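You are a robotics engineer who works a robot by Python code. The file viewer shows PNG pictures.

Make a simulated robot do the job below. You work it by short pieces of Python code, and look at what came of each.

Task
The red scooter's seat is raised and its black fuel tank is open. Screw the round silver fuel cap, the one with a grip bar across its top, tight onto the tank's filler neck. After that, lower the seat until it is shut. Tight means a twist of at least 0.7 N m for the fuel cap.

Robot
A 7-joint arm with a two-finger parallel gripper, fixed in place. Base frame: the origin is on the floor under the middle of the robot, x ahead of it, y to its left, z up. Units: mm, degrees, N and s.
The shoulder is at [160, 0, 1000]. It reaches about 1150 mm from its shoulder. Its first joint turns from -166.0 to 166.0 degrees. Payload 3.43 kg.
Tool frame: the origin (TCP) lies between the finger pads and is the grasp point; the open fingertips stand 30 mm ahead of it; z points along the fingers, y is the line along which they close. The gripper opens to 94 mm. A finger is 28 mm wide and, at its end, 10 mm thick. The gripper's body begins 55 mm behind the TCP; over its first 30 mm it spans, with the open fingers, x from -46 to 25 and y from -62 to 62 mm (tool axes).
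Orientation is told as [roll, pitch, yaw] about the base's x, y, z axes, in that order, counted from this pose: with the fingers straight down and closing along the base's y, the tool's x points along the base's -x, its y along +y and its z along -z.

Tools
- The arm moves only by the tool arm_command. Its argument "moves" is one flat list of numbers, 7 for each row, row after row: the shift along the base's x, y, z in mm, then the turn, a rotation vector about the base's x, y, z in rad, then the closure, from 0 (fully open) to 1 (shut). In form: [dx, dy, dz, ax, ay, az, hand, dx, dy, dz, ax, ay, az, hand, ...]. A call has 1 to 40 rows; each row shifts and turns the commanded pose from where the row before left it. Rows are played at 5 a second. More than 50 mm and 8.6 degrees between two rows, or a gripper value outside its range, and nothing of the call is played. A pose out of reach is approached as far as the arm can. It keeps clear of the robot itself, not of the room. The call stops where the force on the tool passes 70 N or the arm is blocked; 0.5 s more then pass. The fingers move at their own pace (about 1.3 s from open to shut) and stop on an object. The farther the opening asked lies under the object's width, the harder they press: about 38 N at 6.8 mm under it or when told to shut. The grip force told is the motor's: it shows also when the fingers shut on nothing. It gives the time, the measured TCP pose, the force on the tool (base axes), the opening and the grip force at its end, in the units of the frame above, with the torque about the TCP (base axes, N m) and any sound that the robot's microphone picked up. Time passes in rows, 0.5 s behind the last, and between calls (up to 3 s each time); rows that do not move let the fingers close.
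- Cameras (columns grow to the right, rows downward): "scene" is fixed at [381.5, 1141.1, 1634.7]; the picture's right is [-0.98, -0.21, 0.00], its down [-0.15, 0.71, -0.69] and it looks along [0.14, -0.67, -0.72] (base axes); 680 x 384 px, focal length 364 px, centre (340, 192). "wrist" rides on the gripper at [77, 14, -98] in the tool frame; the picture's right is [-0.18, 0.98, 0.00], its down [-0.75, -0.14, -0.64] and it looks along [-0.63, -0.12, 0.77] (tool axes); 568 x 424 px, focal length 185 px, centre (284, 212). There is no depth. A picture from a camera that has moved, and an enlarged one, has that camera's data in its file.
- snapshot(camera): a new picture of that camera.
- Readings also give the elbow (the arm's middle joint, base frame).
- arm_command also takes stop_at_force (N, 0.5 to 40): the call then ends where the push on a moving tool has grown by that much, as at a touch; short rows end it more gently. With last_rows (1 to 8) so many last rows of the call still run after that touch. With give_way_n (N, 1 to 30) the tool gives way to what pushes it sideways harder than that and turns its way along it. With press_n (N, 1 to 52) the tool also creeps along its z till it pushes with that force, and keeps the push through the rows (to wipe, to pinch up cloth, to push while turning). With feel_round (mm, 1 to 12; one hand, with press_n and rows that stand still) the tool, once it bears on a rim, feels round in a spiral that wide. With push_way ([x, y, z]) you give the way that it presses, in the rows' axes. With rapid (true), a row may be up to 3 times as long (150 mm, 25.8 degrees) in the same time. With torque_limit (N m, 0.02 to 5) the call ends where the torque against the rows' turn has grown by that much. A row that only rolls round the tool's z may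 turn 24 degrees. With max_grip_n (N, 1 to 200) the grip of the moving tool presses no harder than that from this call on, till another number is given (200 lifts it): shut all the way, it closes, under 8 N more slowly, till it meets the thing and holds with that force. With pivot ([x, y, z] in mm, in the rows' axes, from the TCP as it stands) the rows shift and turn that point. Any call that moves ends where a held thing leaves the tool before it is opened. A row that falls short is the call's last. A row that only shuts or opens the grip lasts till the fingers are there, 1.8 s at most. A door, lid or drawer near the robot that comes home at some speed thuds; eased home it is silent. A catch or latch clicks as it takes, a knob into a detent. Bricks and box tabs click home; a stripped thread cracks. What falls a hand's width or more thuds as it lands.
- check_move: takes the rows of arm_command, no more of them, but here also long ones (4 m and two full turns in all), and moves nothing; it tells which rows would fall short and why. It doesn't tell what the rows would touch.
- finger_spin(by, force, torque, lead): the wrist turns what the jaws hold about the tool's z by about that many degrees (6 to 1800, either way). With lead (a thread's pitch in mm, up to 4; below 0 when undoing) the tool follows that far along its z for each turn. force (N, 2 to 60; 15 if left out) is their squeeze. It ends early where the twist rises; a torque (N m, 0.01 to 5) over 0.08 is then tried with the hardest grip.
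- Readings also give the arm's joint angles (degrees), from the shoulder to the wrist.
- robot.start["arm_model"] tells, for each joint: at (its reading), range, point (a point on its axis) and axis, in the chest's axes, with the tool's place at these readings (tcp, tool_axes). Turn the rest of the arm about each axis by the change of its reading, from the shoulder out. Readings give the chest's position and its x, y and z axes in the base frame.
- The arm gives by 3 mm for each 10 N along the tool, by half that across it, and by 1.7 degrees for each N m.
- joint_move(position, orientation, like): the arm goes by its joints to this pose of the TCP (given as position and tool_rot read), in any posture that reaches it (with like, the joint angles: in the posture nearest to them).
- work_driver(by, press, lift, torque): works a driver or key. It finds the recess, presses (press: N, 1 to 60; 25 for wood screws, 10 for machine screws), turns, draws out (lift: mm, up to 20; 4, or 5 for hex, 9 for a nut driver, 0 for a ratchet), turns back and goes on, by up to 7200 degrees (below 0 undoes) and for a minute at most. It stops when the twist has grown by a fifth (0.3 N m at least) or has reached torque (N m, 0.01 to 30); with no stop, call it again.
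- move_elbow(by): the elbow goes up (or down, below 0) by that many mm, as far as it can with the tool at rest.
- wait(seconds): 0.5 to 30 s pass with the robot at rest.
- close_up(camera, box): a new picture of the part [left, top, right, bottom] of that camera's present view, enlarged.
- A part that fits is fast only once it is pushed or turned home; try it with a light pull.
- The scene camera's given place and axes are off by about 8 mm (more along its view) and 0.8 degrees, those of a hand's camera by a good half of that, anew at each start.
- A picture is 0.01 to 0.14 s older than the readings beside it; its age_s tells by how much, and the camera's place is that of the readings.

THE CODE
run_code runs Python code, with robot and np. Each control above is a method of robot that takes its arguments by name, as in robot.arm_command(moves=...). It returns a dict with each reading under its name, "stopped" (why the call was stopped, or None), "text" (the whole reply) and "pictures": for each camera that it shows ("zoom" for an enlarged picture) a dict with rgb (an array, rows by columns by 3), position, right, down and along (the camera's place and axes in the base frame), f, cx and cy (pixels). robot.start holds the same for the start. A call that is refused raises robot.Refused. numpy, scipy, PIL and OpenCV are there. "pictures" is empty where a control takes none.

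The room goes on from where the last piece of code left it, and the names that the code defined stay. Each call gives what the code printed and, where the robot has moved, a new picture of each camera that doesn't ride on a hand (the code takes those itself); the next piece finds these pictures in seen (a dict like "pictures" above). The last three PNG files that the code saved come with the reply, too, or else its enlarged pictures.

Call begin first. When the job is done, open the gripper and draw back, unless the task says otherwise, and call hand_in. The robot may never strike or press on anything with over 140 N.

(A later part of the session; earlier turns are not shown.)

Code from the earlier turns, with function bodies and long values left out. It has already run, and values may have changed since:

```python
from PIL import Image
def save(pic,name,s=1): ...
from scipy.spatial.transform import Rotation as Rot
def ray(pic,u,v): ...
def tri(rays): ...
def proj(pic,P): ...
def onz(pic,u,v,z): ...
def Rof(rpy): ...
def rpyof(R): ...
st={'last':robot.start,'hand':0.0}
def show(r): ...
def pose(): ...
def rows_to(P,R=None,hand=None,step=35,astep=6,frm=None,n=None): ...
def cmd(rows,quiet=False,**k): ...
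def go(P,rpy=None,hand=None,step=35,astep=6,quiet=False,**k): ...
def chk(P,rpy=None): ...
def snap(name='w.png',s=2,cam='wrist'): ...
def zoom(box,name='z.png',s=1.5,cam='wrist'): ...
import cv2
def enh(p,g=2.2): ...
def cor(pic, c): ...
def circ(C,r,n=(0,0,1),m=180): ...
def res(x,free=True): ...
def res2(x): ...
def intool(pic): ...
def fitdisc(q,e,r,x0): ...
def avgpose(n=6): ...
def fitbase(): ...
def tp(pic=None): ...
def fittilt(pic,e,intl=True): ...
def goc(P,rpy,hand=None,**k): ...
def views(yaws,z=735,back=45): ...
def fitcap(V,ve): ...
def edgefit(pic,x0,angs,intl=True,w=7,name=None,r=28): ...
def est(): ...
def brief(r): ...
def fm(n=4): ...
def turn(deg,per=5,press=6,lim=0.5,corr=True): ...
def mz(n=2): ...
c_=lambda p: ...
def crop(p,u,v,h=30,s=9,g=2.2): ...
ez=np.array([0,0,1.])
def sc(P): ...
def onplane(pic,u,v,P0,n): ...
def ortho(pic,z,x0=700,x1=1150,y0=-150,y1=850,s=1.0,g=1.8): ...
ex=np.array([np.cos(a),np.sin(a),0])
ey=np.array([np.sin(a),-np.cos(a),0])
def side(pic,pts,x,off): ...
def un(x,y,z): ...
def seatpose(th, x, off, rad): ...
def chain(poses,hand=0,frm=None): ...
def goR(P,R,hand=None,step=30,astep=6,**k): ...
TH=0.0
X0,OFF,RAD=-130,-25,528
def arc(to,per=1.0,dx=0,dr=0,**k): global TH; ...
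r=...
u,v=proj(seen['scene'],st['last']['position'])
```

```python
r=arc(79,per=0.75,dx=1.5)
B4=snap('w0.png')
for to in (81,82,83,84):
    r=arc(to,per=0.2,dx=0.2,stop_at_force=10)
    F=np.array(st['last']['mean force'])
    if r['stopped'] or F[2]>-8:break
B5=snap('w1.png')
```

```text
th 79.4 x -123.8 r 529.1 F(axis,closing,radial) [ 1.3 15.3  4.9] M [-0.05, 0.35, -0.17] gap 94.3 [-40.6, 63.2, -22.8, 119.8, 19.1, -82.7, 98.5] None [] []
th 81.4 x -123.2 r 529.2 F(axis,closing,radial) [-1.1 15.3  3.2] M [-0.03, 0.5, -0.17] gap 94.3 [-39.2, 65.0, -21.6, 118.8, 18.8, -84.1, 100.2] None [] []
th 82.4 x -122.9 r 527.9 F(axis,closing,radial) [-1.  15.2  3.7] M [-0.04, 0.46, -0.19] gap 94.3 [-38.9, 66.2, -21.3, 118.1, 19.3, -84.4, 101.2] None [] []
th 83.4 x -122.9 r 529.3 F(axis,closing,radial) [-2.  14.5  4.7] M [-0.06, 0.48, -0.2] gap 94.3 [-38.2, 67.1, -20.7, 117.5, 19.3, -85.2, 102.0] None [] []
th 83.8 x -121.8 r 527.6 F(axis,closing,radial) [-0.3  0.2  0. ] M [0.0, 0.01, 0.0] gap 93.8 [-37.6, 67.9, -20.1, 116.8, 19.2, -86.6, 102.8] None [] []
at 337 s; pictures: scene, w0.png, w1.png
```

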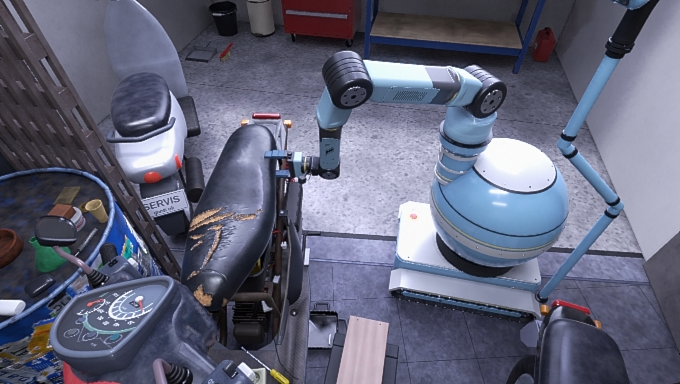

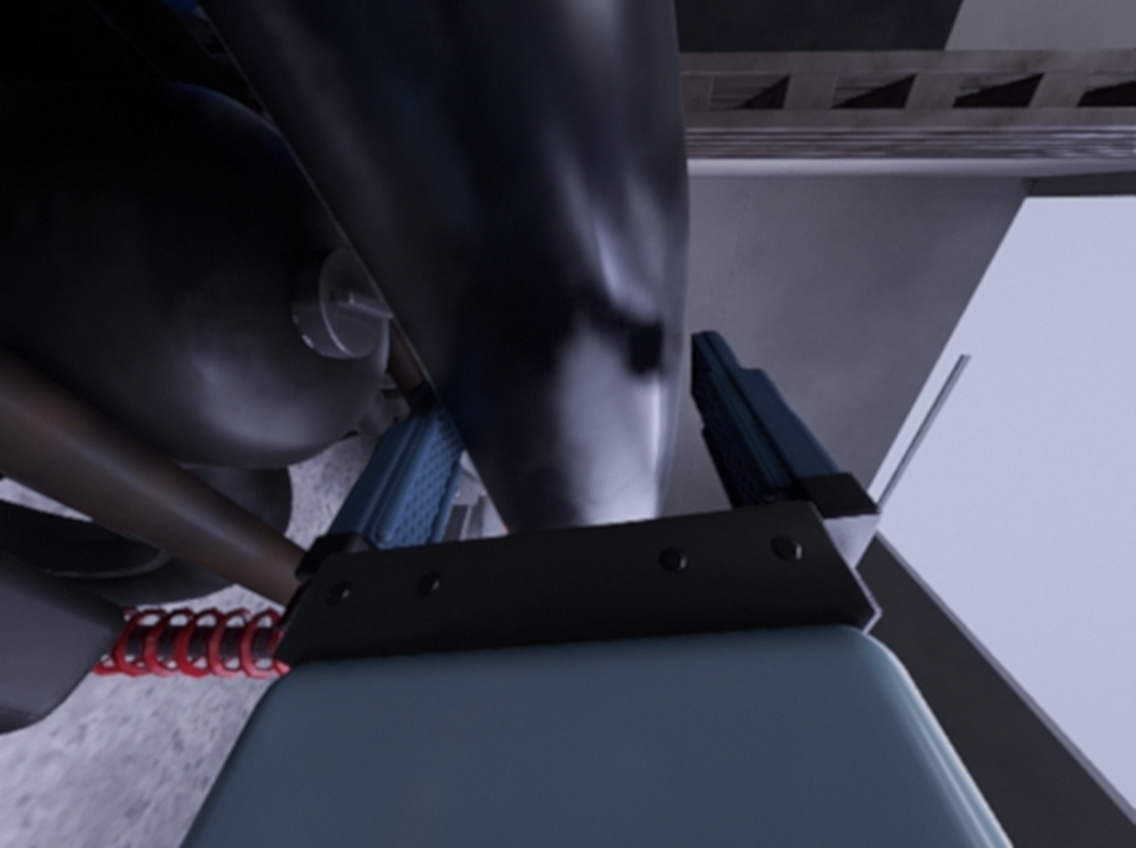

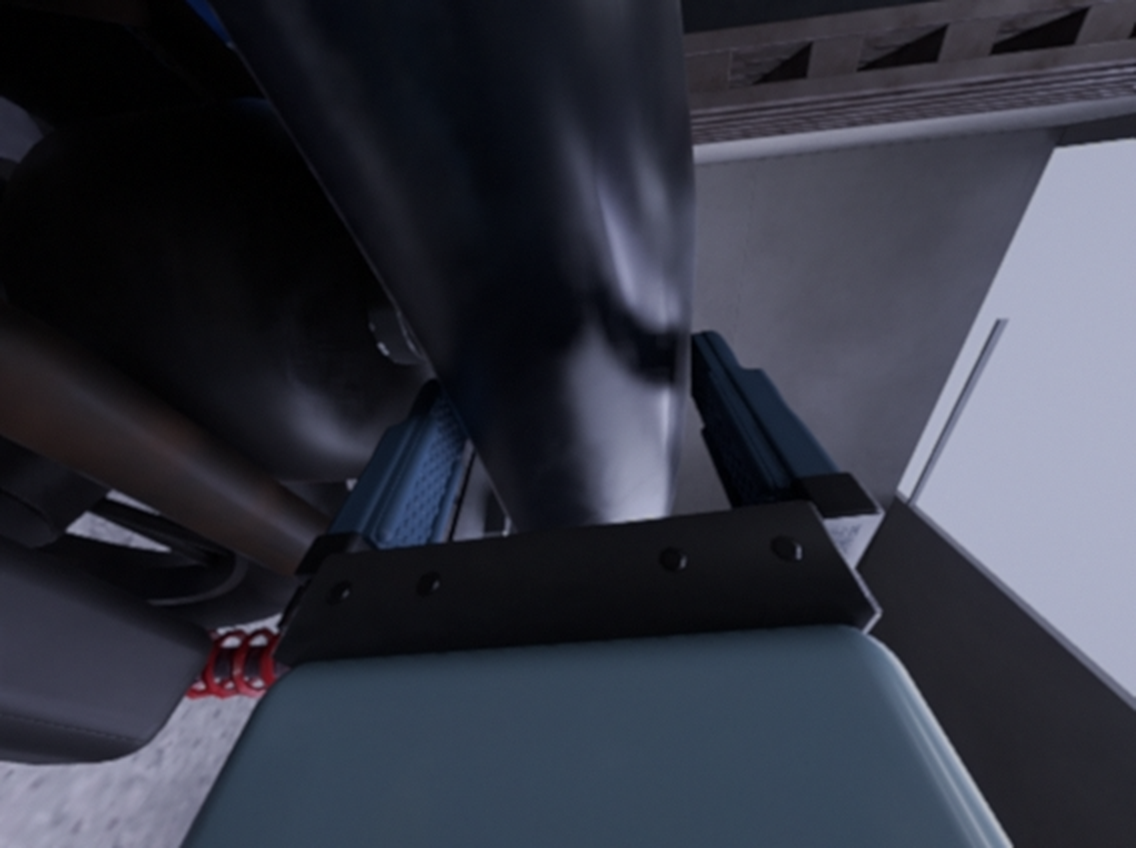

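```python
r=cmd([list(-5*ex)+[0,0,0,0]]*9,stop_at_force=8)
if not r['stopped']:
    r=cmd([list(-20*ex)+[0,0,0,0]]*4,quiet=True)
    r=goR(*seatpose(84,-300,10,640),hand=0,step=15,stop_at_force=10)
    B6=snap('w0.png')
    u,v=proj(c_(B6),un(-113,639,32));print(u,v)
    Q1=zoom([u-70,v-52,u+70,v+52],'z0.png')
```

```text
{'t': 339.6, 'position': [790.6, 191.9, 727.5], 'tool_rot': [89.6, -5.8, -80.4], 'wrist_force': [-0.7, 1.4, -0.3], 'moment': [0.03, 0.0, -0.02], 'finger_gap': 93.8, 'finger_force': 0.2, 'joint angles': [-38.8, 67.6, -19.2, 122.5, 20.7, -91.6, 103.8], 'elbow': [540.8, 287.0, 1153.7], 'stopped': None}
  > joints allow a turn about the tool's z of: [170.0, -340.0]
{'t': 346.4, 'position': [676.9, 55.2, 700.3], 'tool_rot': [90.2, -5.8, -80.5], 'wrist_force': [0.5, 0.7, -0.5], 'moment': [0.0, 0.02, -0.01], 'finger_gap': 93.8, 'finger_force': 0.0, 'joint angles': [-32.0, 78.1, -23.1, 136.0, 17.9, -115.4, 115.6], 'elbow': [590.9, 246.8, 1063.5], 'stopped': None}
  > joints allow a turn about the tool's z of: [50.0, -340.0]
269.0956229703453 136.1072460862314
at 346 s; pictures: scene, w0.png, z0.png
```

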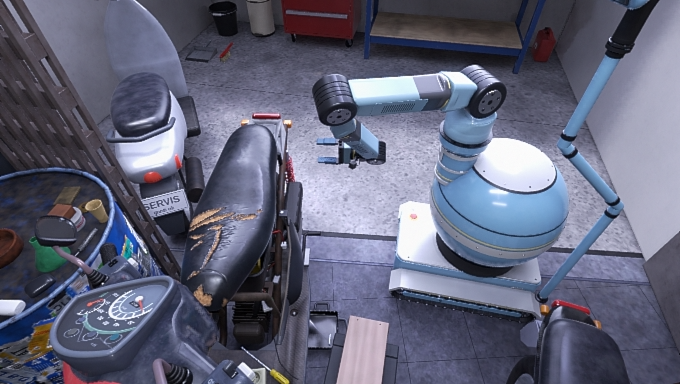

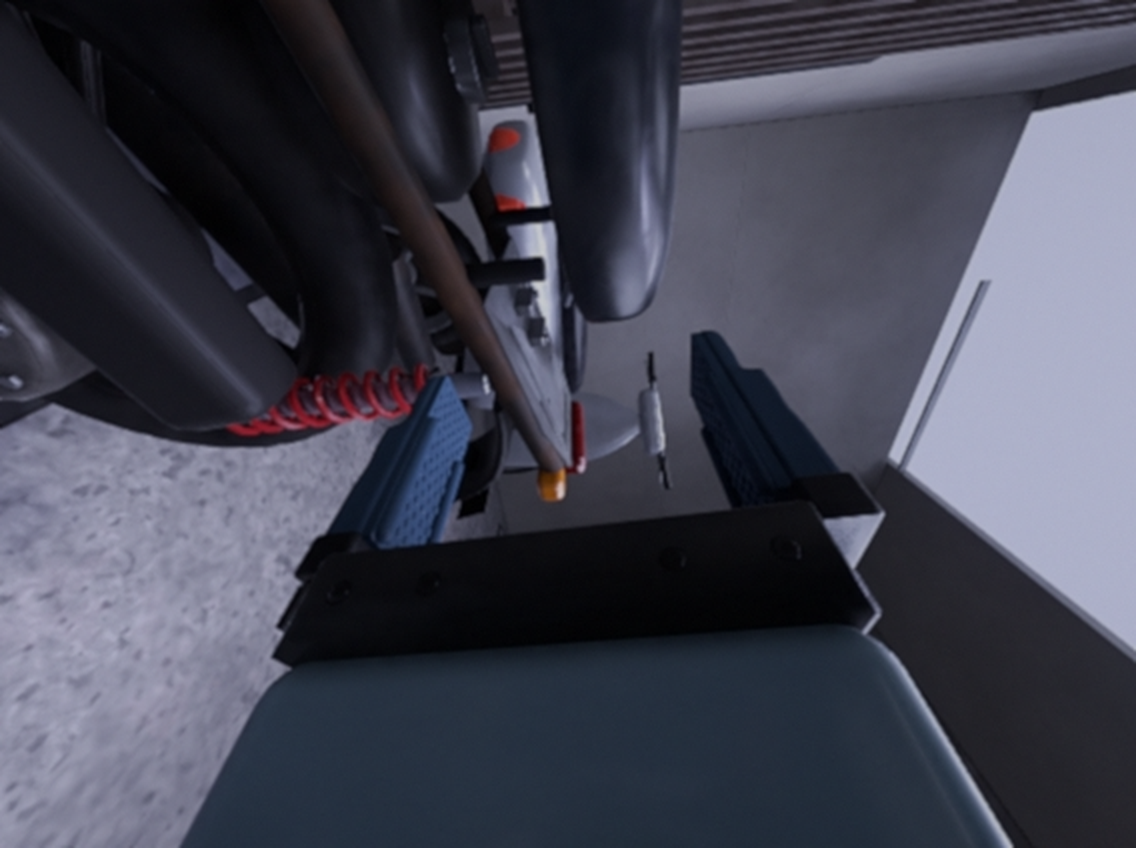

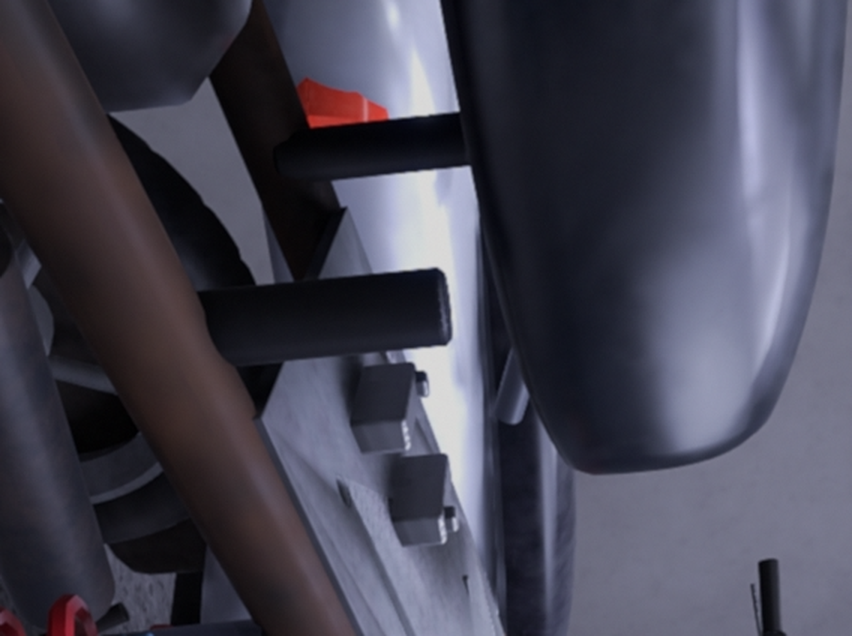

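```python
p,R=tp()
Rd=Rof([0,0,-80.5])
ps=[(np.array([700,110,930.]),R),(np.array([800,110,950.]),Rd),(un(-18,640,260),Rd),(un(-18,640,150),Rd)]
print(robot.check_move(moves=[float(x) for row in chain(ps) for x in row])['text'])
r=goR(*ps[0],hand=1,quiet=True);print(r['position'],r['joint angles'],r['stopped'])
r=goR(*ps[1],quiet=True,astep=5);print(r['position'],r['joint angles'],r['stopped'])
r=goR(*ps[2])
B7=snap('w0.png')
```

```text
would fall short: row 1 (row 1: joint 4 at its end (1 is at the shoulder); short by 23.0 mm and 0.0 degrees; another posture of the arm reaches the last pose)
[701.0, 107.1, 910.3] [-43.4, 46.5, -33.9, 146.7, 8.3, -94.3, 108.8] None
[801.5, 110.2, 946.4] [9.9, 32.6, 26.7, 100.4, -17.8, 51.4, 104.8] None
{'t': 354.5, 'position': [953.3, 98.4, 904.0], 'tool_rot': [0.0, -0.3, -80.8], 'wrist_force': [0.4, -0.7, 0.1], 'moment': [0.01, 0.04, -0.02], 'finger_gap': 0.0, 'finger_force': 22.4, 'joint angles': [6.6, 50.2, 24.7, 73.0, -21.8, 61.2, 101.5], 'elbow': [569.1, -28.1, 1289.6], 'stopped': None}
  > joints allow a turn about the tool's z of: [110.0, -290.0]
at 354 s; pictures: scene, w0.png
```

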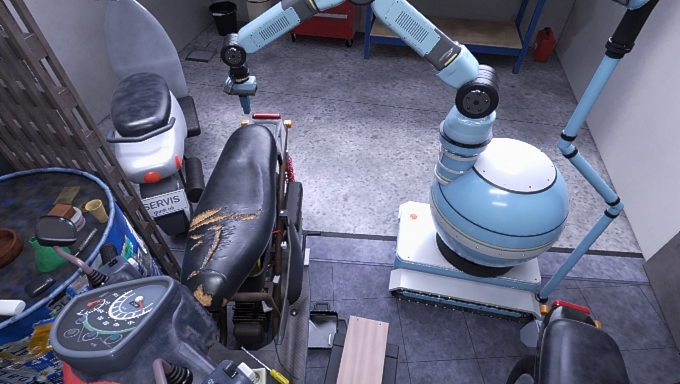

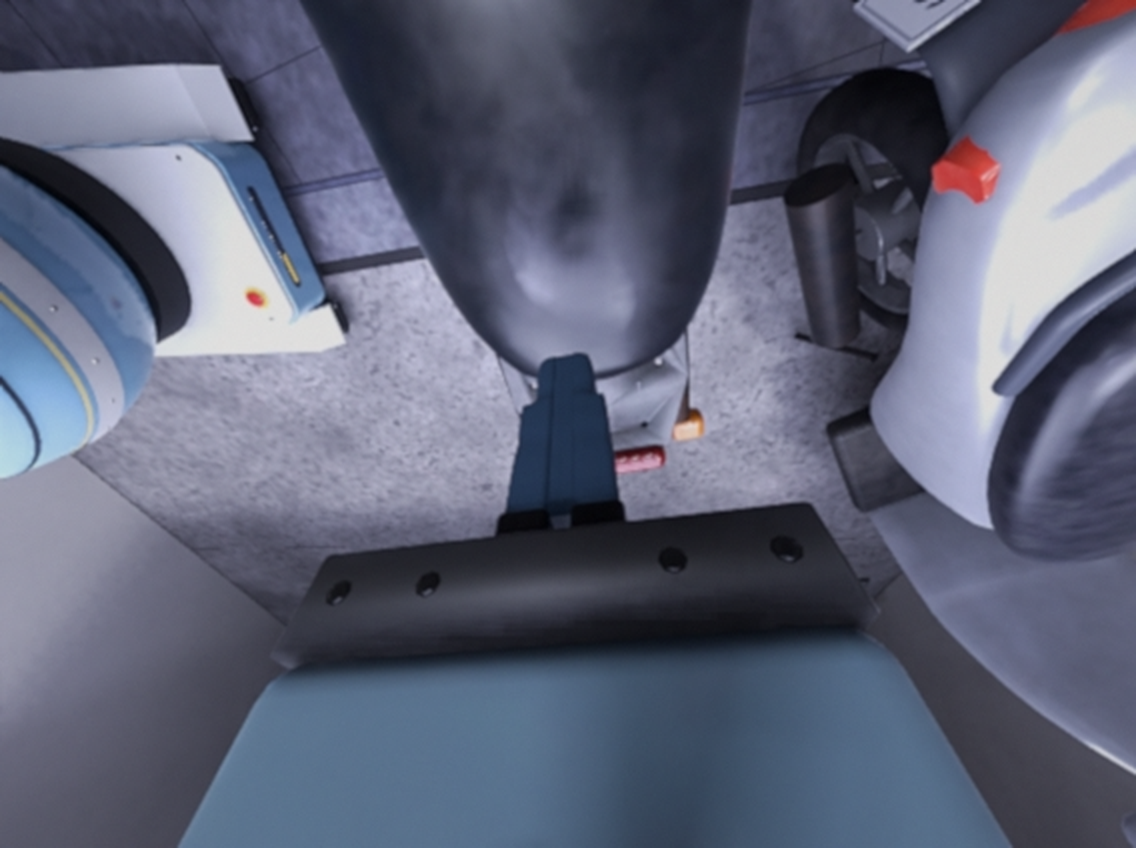

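```python
r=cmd([[0,0,-10,0,0,0,1]]*3+[[0,0,-3,0,0,0,1]]*25,stop_at_force=5)
B8=snap('w0.png')
```

```text
{'t': 360.3, 'position': [954.7, 99.7, 818.7], 'tool_rot': [0.1, -0.3, -80.9], 'wrist_force': [-0.3, 1.3, 1.6], 'moment': [0.03, 0.01, -0.02], 'finger_gap': 0.0, 'finger_force': 23.3, 'joint angles': [5.7, 55.4, 23.0, 74.5, -23.6, 54.5, 102.9], 'elbow': [592.1, -26.6, 1248.7], 'stopped': "stopped in row 24: the force on the tool changed by as much as was asked; the commanded pose now lies on the row's line, as far along as the tool got"}
  > joints allow a turn about the tool's z of: [110.0, -300.0]
  > stopped in row 24: the force on the tool changed by as much as was asked; the commanded pose now lies on the row's line, as far along as the tool got
at 360 s; pictures: scene, w0.png
```

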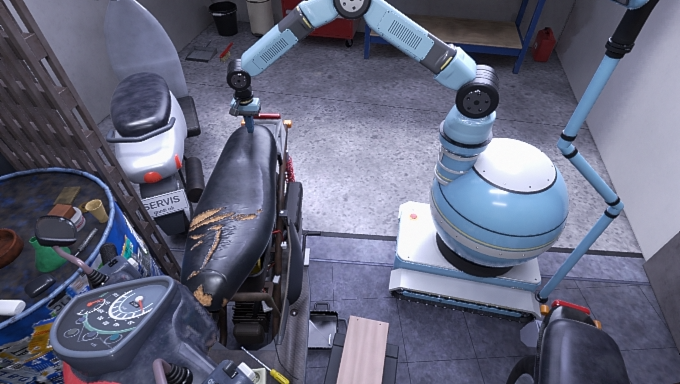

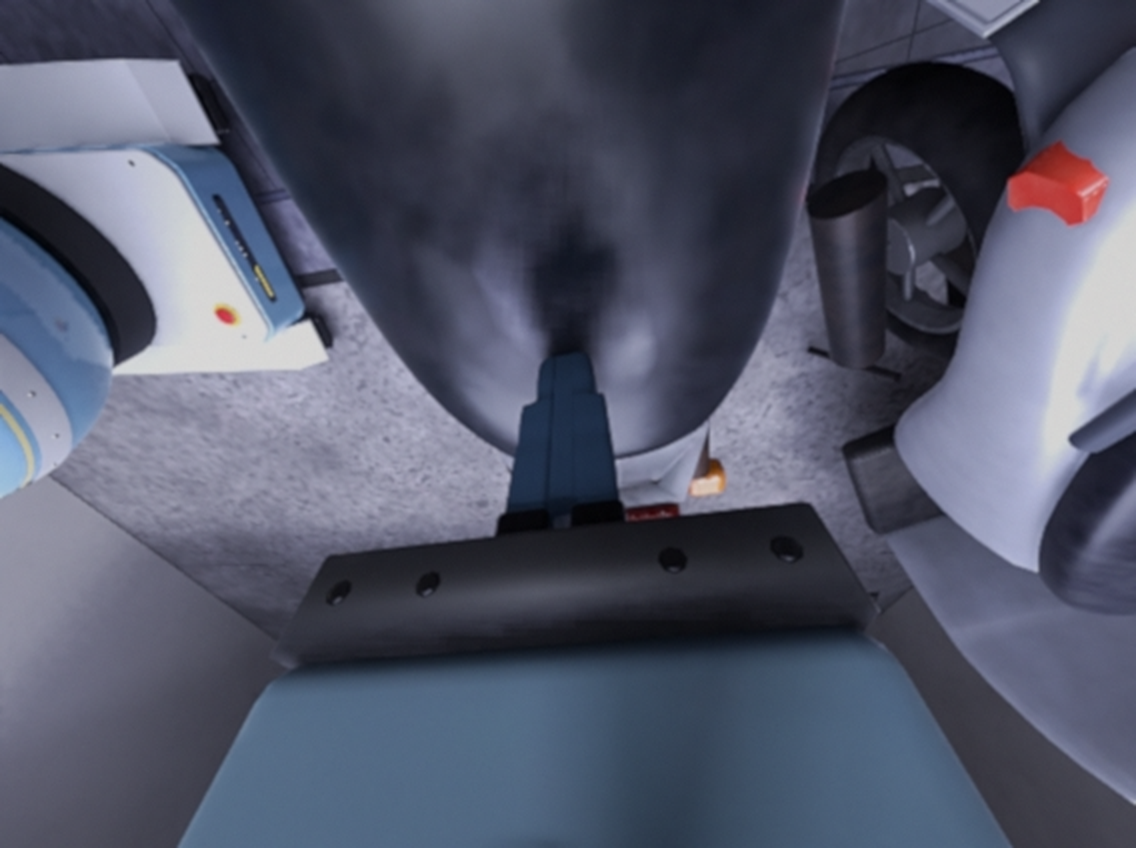

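```python
dvec=0.21*ey-0.98*ez
std=['t:','position','tool_rot','wrist_force','moment','finger_gap','finger_force','joint angles','elbow','chest','joints allow','mean force']
def extra(r): return [l for l in r['text'].split('\n') if not any(l.startswith(k) for k in std)]
for i in range(16):
    r=cmd([list(dvec*1.0)+[0,0,0,1]]*2+[[0,0,0,0,0,0,1]]*2,quiet=True)
    F=r.get('mean force',r['wrist_force']);print(i,r['position'],F,r['wrist_force'],extra(r))
    if extra(r) or r['wrist_force'][2]>36:break
```

```text
0 [954.6, 99.6, 818.7] [-0.52, 2.27, 4.98] [-0.1, 2.7, 4.0] []
1 [954.4, 99.6, 818.6] [1.92, 2.86, 8.5] [1.5, 3.7, 8.7] []
2 [954.4, 99.6, 818.6] [0.89, 2.82, 12.52] [1.1, 2.0, 12.3] []
3 [954.5, 99.6, 818.6] [-2.97, 4.0, 16.96] [-2.9, 3.8, 16.8] []
4 [954.5, 99.6, 818.6] [-4.34, 3.88, 20.73] [-4.5, 3.6, 20.6] []
5 [954.5, 99.5, 818.5] [-5.08, 5.61, 23.08] [-5.2, 5.5, 23.0] []
6 [954.4, 99.5, 818.5] [-5.93, 5.57, 28.67] [-5.7, 5.2, 29.1] []
7 [954.3, 99.5, 818.5] [-3.97, 7.72, 32.81] [-3.7, 7.0, 33.1] []
8 [954.3, 99.5, 818.5] [-5.18, 7.36, 36.79] [-3.7, 7.5, 36.4] []
at 368 s; pictures: scene
```

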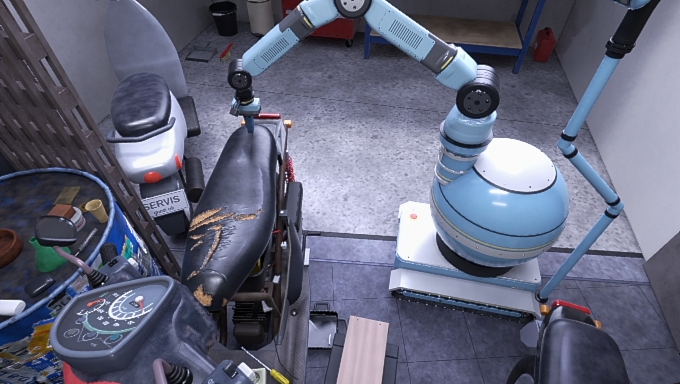

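```python
r=cmd([list(-dvec*3.0)+[0,0,0,1]]*7+[[0,0,20,0,0,0,1]]*4,quiet=True);print(r['position'],extra(r))
# tool tilted so that the camera looks about level along ex, from low beside the seat
def lookpose(cam,pitch,yaw):
    R=Rof([0,pitch,yaw]);return np.array(cam)-R@np.array([77,14,-98.]),R
for cam in [un(-380,560,45),un(-380,300,10)]:
    for pitch in (-45,-55):
        P,R=lookpose(cam,pitch,9.5);print(sc(P).round(0),P.round(0))
        ps=[(np.array([760,150,930.]),Rof([0,-20,9.5])),(P+[0,0,150],R),(P,R)]
        print(robot.check_move(moves=[float(x) for row in chain(ps) for x in row])['text'])
```

```text
[953.0, 100.6, 900.5] []
[-256.  574.   30.] [710. 125. 675.]
every row is in reach
[-256.  574.   52.] [711. 125. 697.]
every row is in reach
[-256.  314.   -5.] [667. 381. 640.]
every row is in reach
[-256.  314.   17.] [668. 381. 662.]
every row is in reach
at 371 s; pictures: scene
```

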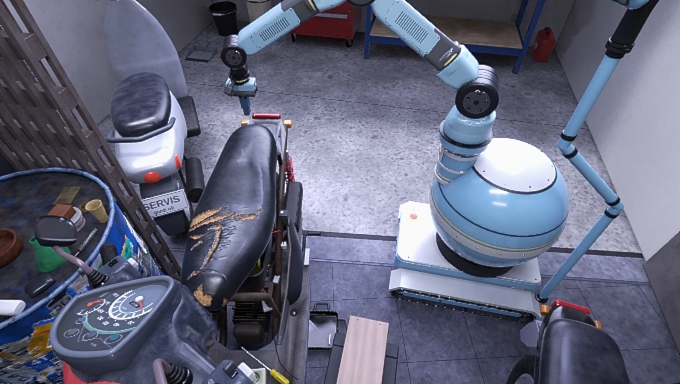

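```python
r=goR(np.array([760,150,930.]),Rof([0,-20,9.5]),hand=0,quiet=True);print(r['position'],r['joint angles'],r['stopped'])
P,R=lookpose(un(-380,600,44),-68,9.5)
print(robot.check_move(moves=[float(x) for row in chain([(P+[0,0,120],R),(P,R)]) for x in row])['text'])
r=goR(P+[0,0,120],R,quiet=True);print(r['position'],r['joint angles'],r['stopped'])
r=goR(P,R,quiet=True,step=20);print(r['position'],r['joint angles'],r['stopped'])
D1=snap('w0.png');print(sc(D1['position']))
u,v=proj(c_(D1),un(-30,660,35));DZ=zoom([u-70,v-52,u+70,v+52],None);Image.fromarray(cv2.resize(enh(DZ,1.8)[::-1,::-1],None,fx=2,fy=2)).save('z0.png')
```

```text
[757.8, 151.7, 933.1] [18.5, 28.7, 41.5, 117.6, -49.1, 27.9, 48.3] None
every row is in reach
[712.5, 81.8, 841.8] [-30.8, 41.8, -25.3, 143.9, -4.9, -71.2, 17.4] None
[712.8, 83.7, 726.2] [-28.6, 59.0, -20.1, 138.6, 1.3, -82.3, 18.9] None
[-382.05682419  599.36621838   46.48891782]
at 380 s; pictures: scene, w0.png, z0.png
```

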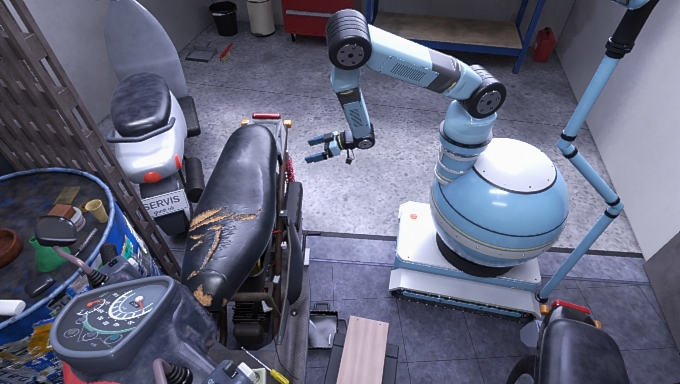

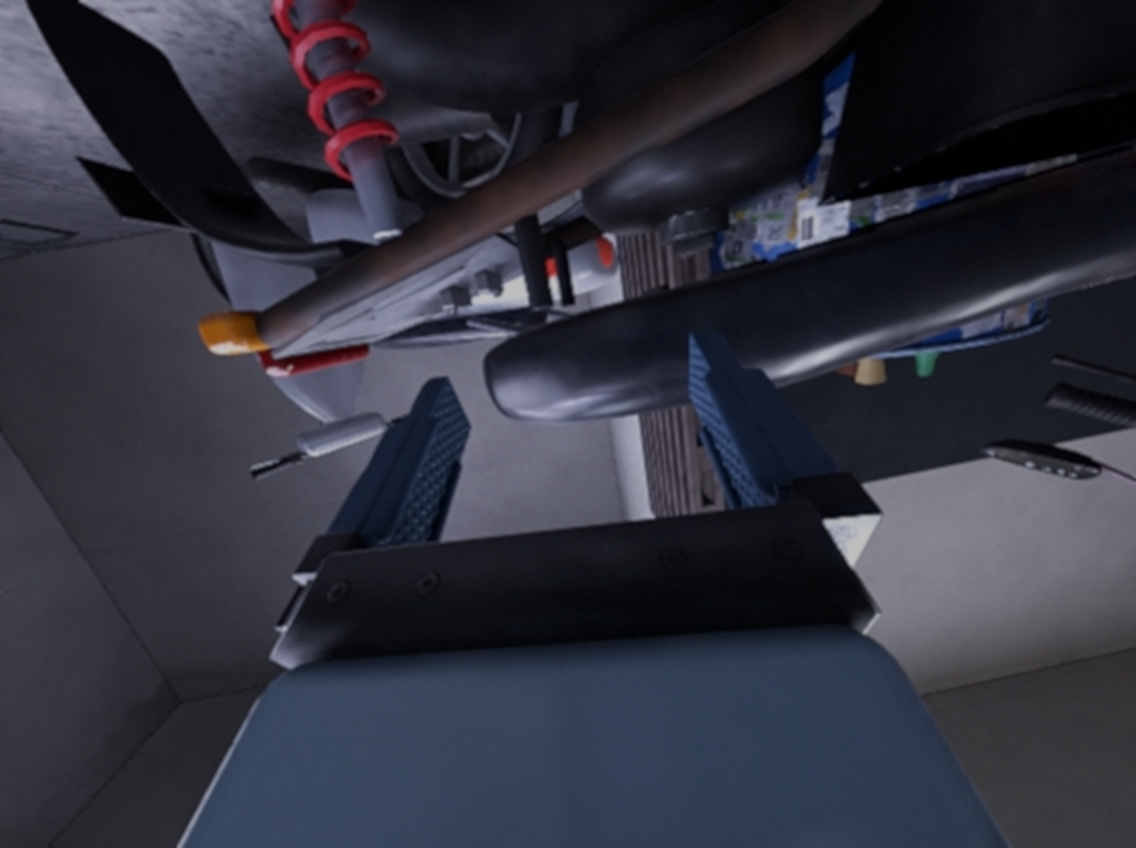

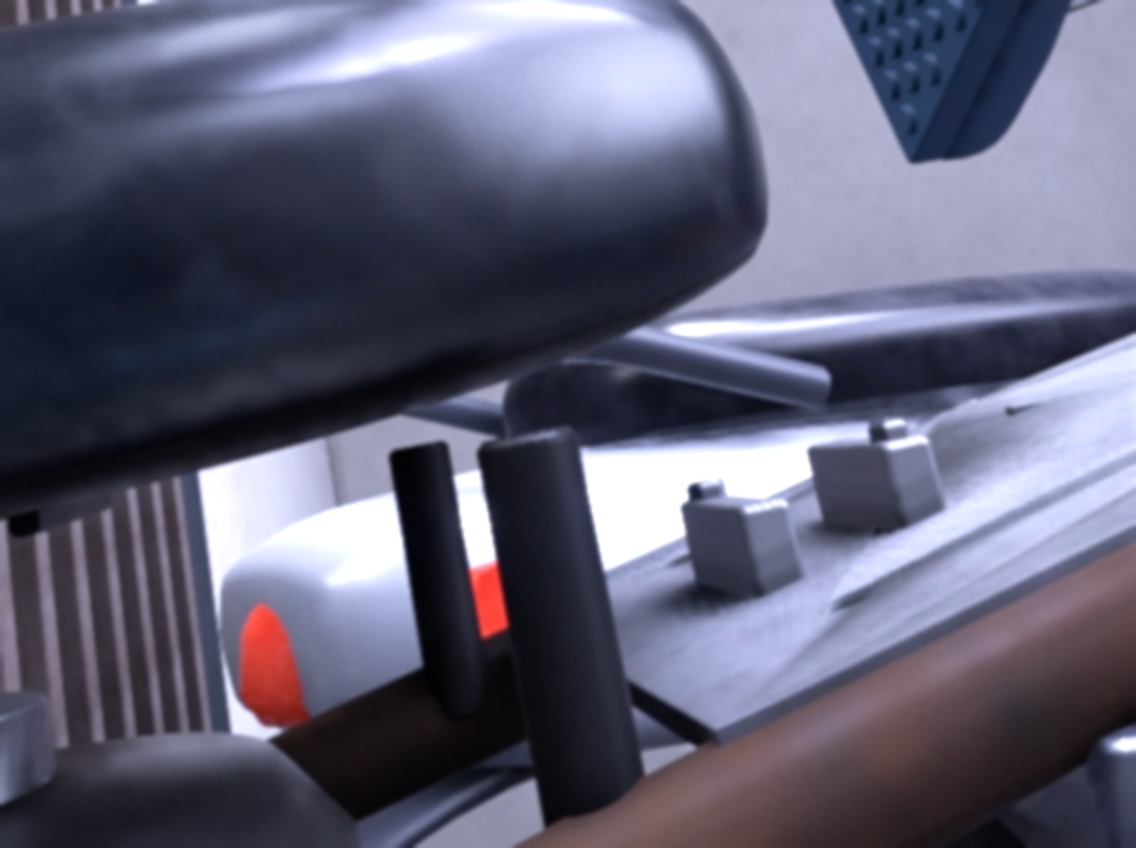

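```python
P,R=lookpose(un(-400,230,-2),-68,9.5);print(P,sc(P))
print(robot.check_move(moves=[float(x) for row in chain([(P,R)]) for x in row])['text'])
r=goR(P,R,quiet=True,step=25);print(r['position'],r['joint angles'],r['stopped'])
D2=snap('w0.png');print(sc(D2['position']))
u,v=proj(c_(D2),un(-50,100,0));DZ=zoom([u-70,v-52,u+70,v+52],None);Image.fromarray(cv2.resize(enh(DZ,2.5)[::-1,::-1],None,fx=2,fy=2)).save('z0.png')
u,v=proj(c_(D2),un(-50,290,0));DZ=zoom([u-70,v-52,u+70,v+52],None);Image.fromarray(cv2.resize(enh(DZ,2.5)[::-1,::-1],None,fx=2,fy=2)).save('z1.png')
```

```text
[632.11755278 446.18874478 677.59279283] [-280.29127456  244.           32.68171065]
every row is in reach
[633.0, 448.3, 675.6] [-55.4, 61.9, 0.1, 117.8, 45.8, -67.8, 0.2] None
[-398.07202982  228.53725081   -3.31108218]
at 383 s; pictures: scene, w0.png, z0.png, z1.png
```

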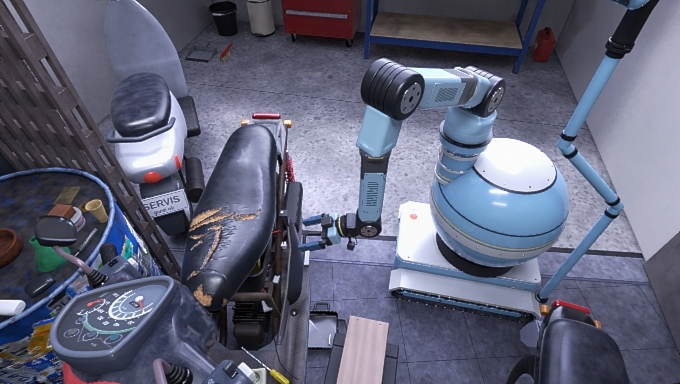

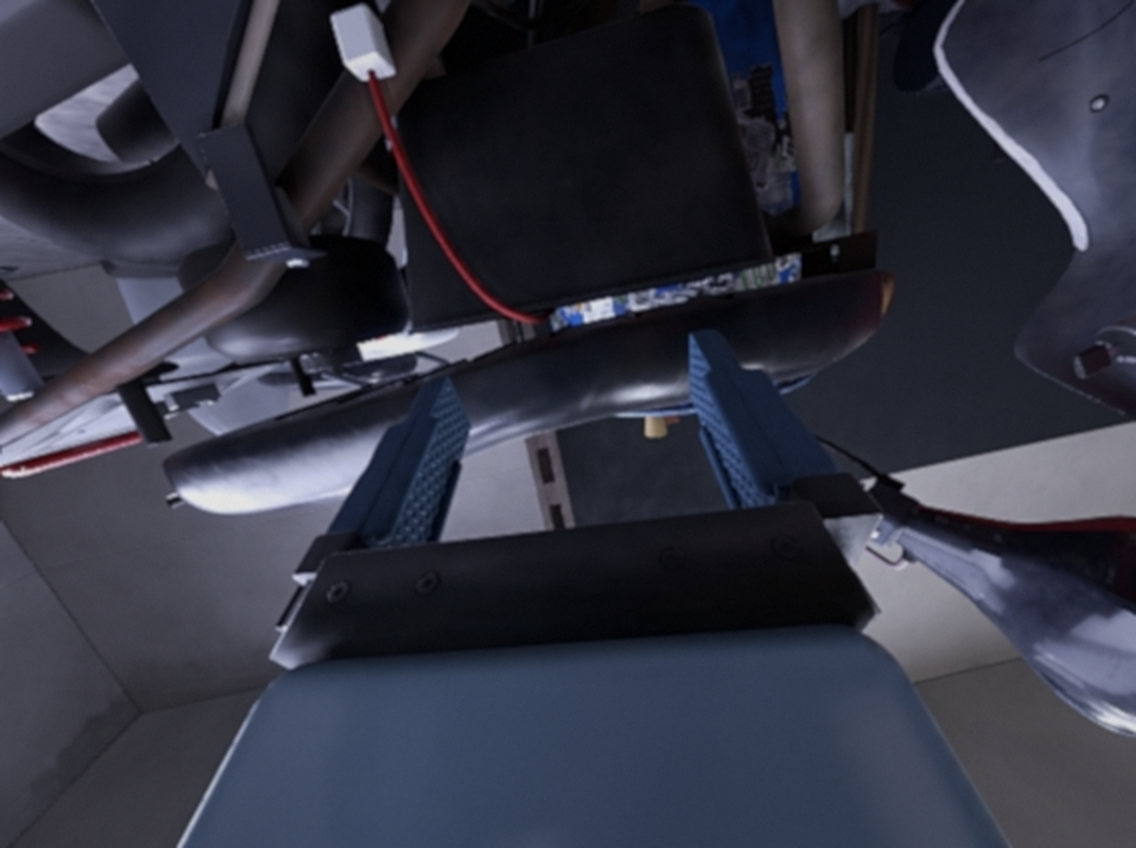

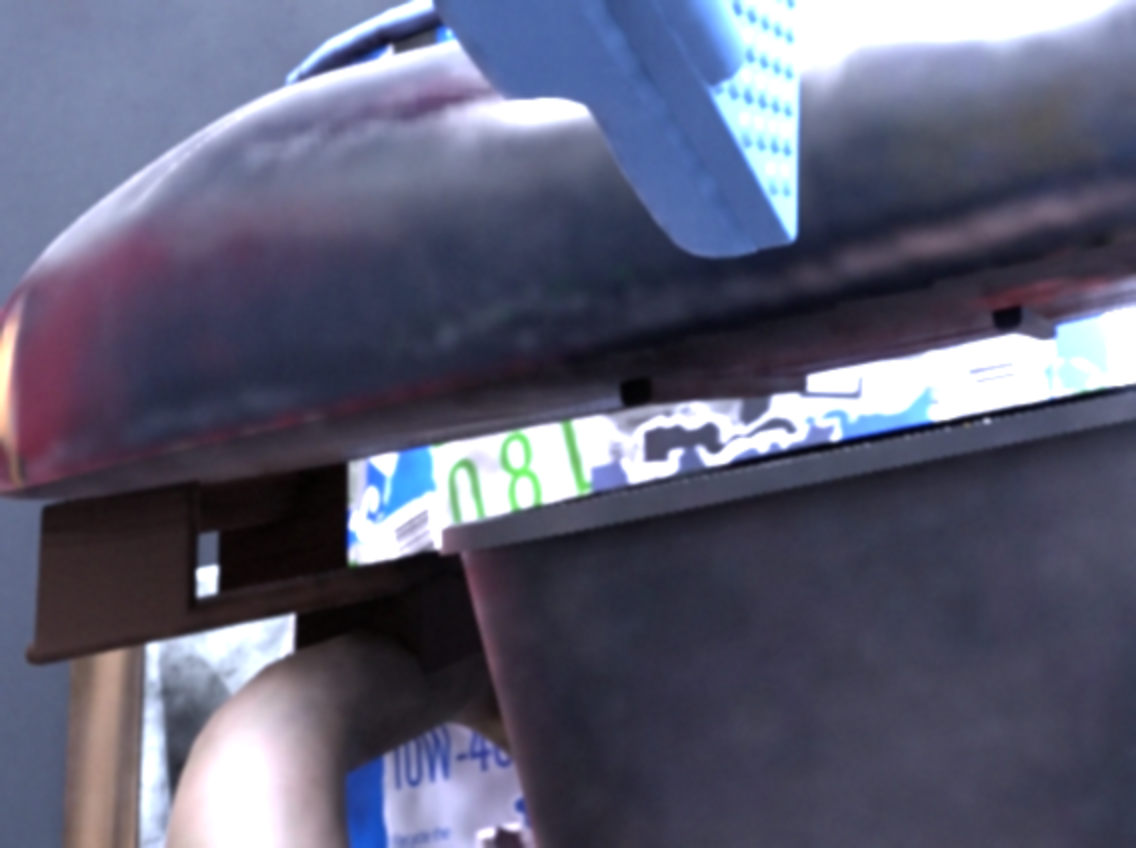

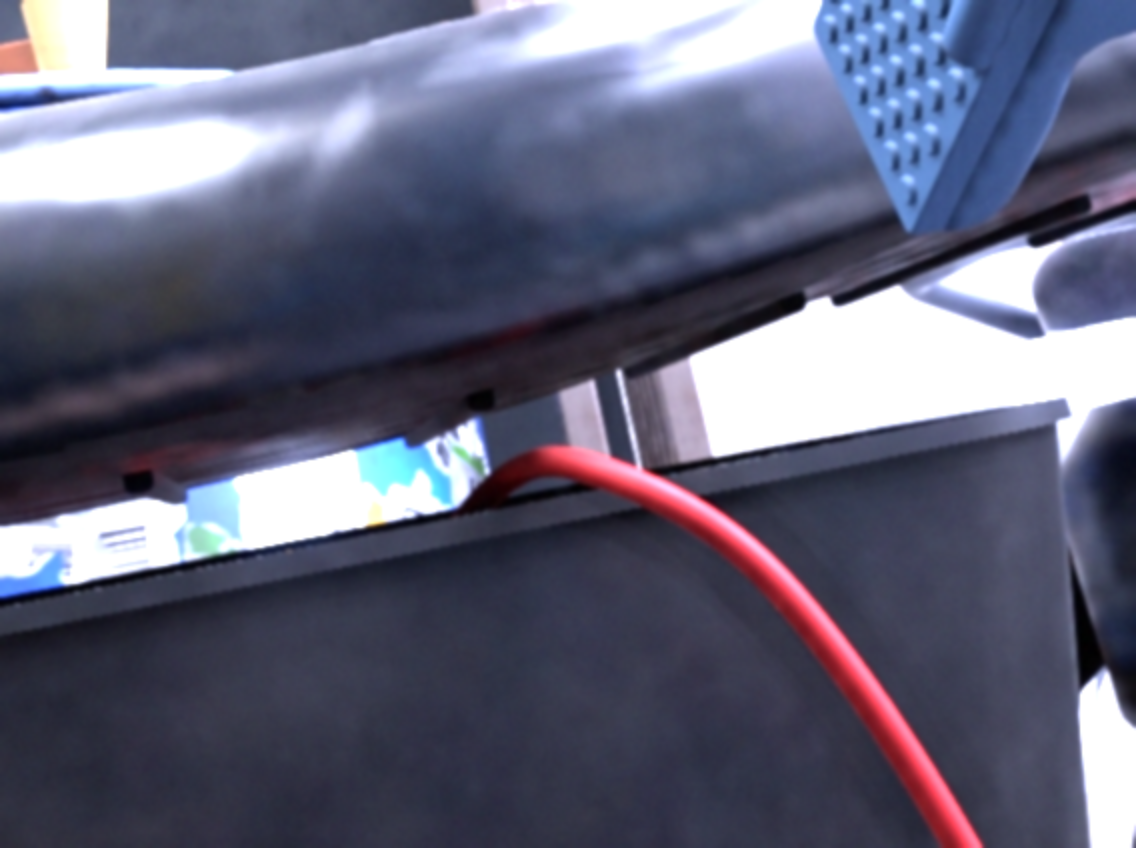

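```python
p,R=tp()
r=goR(p+[0,-40,230],R,quiet=True);print(r['position'],r['joint angles'],r['stopped'])
r=goR(np.array([800,200,950.]),Rof([0,-10,0]),hand=1,quiet=True);print(r['position'],r['joint angles'],r['stopped'])
r=goR(un(-16,665,230),Rof([0,0,-30]),quiet=True);print(r['position'],r['joint angles'],r['stopped'])
r=cmd([[0,0,-10,0,0,0,1]]*3+[[0,0,-2.5,0,0,0,1]]*20,stop_at_force=5,quiet=True);print(r['position'],r['wrist_force'],extra(r))
if r['stopped']:
    for i in range(18):
        r=cmd([list((0.1*ey-ez)*(1.5 if i<5 else 0.9))+[0,0,0,1]]*2+[[0,0,0,0,0,0,1]]*1,quiet=True)
        print(i,r['position'],r['wrist_force'],extra(r))
        if extra(r) or r['wrist_force'][2]>48:break
    r=cmd([[0,0,4,0,0,0,1]]*7+[[0,0,20,0,0,0,1]]*3,quiet=True);print(r['position'],r['wrist_force'],extra(r))
```

```text
[635.3, 404.9, 907.9] [-54.0, 32.4, -1.9, 131.0, 48.7, -55.4, -12.2] None
[801.3, 202.3, 945.4] [5.8, 33.0, 32.9, 102.9, 148.4, -42.9, -136.3] None
[963.7, 73.9, 874.2] [15.7, 56.6, 39.7, 72.2, 143.6, -63.6, -122.9] None
[961.9, 72.7, 817.5] [-1.0, -0.7, 0.6] ["stopped in row 17: the force on the tool changed by as much as was asked; the commanded pose now lies on the row's line, as far along as the tool got"]
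0 [961.8, 72.7, 817.4] [0.0, -0.5, 7.0] []
1 [961.8, 72.6, 817.3] [1.8, 2.7, 10.8] []
2 [961.9, 72.5, 817.2] [-2.3, 0.7, 18.5] []
3 [961.9, 72.5, 817.2] [-1.5, 0.3, 24.5] []
4 [961.8, 72.4, 817.1] [-0.3, 0.9, 28.7] []
5 [961.8, 72.3, 817.1] [-0.1, 2.9, 34.1] []
6 [961.9, 72.3, 817.0] [-4.6, 1.7, 37.8] []
7 [961.9, 72.2, 817.0] [-3.9, 1.5, 40.9] []
8 [961.9, 72.2, 817.0] [-5.1, 1.2, 47.7] []
9 [961.9, 72.2, 817.0] [-4.0, 1.6, 48.9] []
[962.4, 71.5, 883.5] [-0.3, -0.3, 0.5] []
at 404 s; pictures: scene
```

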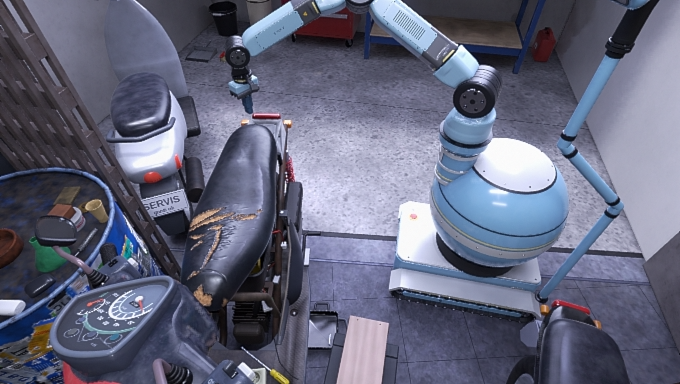

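```python
r=goR(np.array([850,120,1000.]),Rof([0,0,-10]),hand=0,quiet=True)
r=goR(np.array([600,250,1120.]),Rof([0,0,0]),hand=0)
E1=snap('w0.png')
zoom([150,90,400,384],'z1.png',cam='scene')
```

```text
{'t': 408.9, 'position': [603.7, 247.6, 1122.0], 'tool_rot': [0.1, 0.1, -0.1], 'wrist_force': [-0.3, 0.3, 0.8], 'moment': [0.0, -0.04, -0.01], 'finger_gap': 93.5, 'finger_force': 0.1, 'joint angles': [38.9, 29.2, 89.4, 111.1, 149.1, -71.3, -118.7], 'elbow': [378.7, -119.4, 1434.1], 'stopped': None}
  > joints allow a turn about the tool's z of: [300.0, -90.0]
at 409 s; pictures: scene, w0.png, z1.png
```

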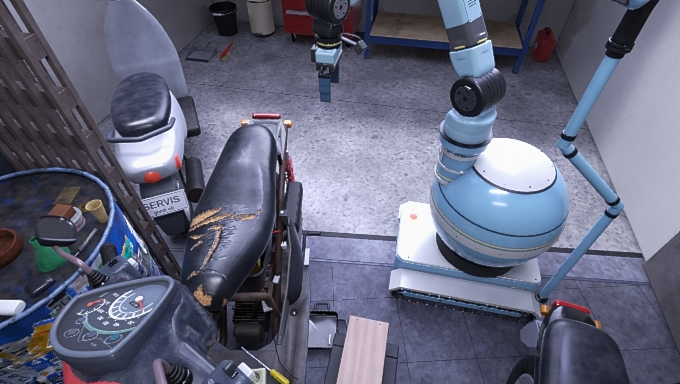

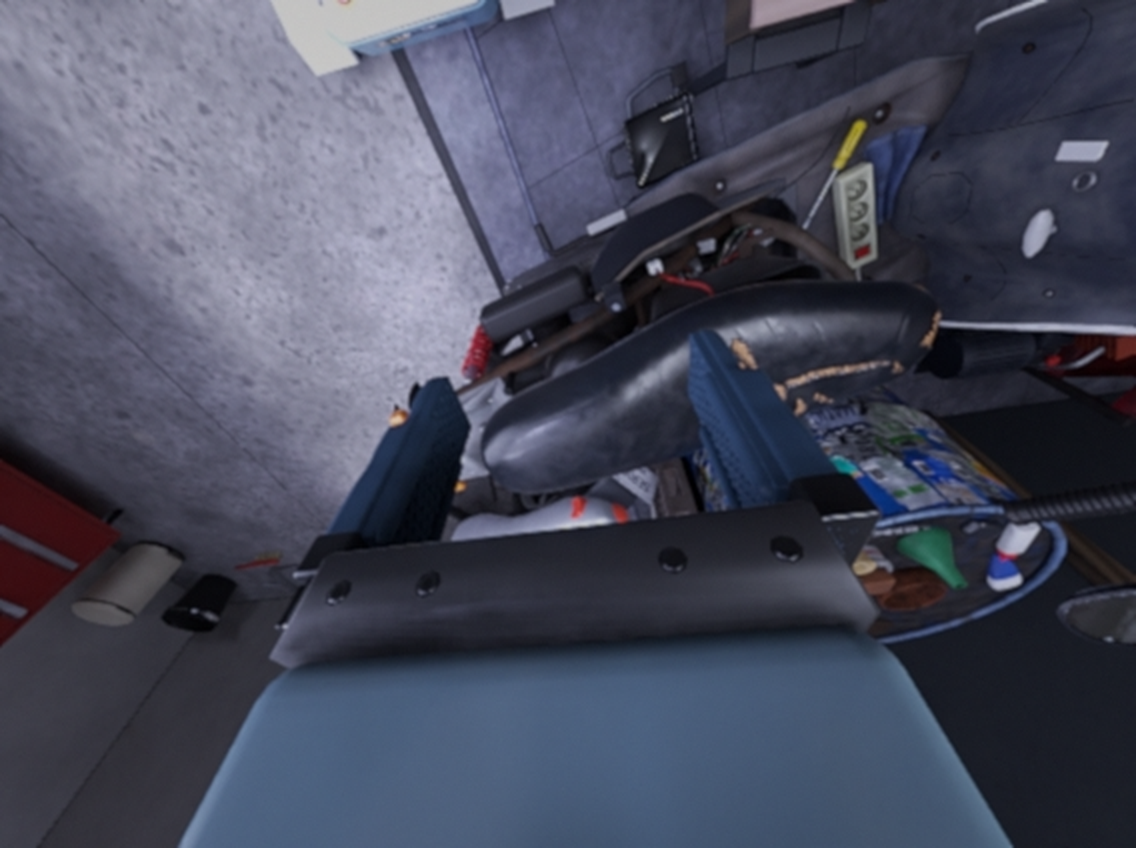

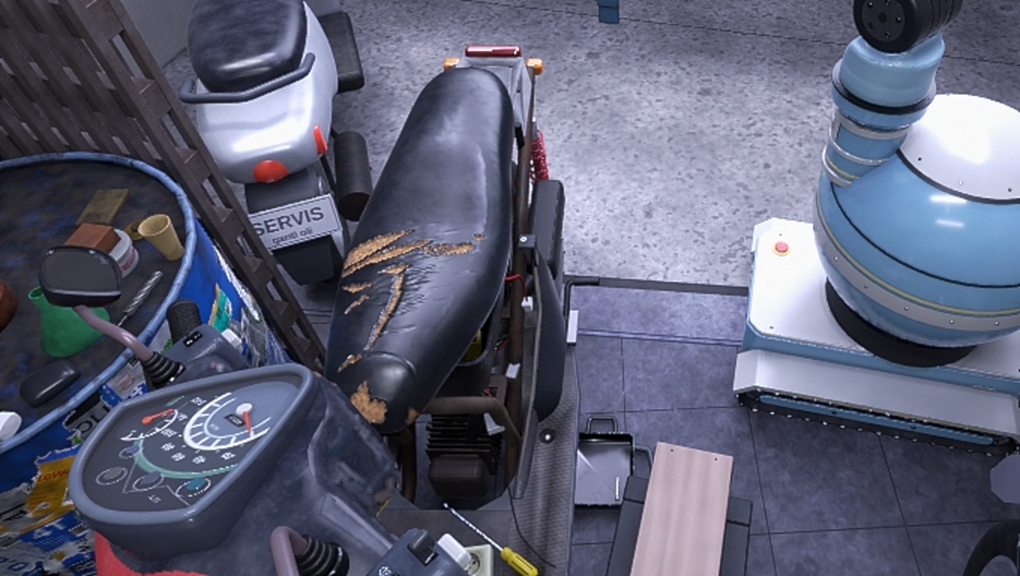

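Request:
hand_in()

```text
Handed in.
```

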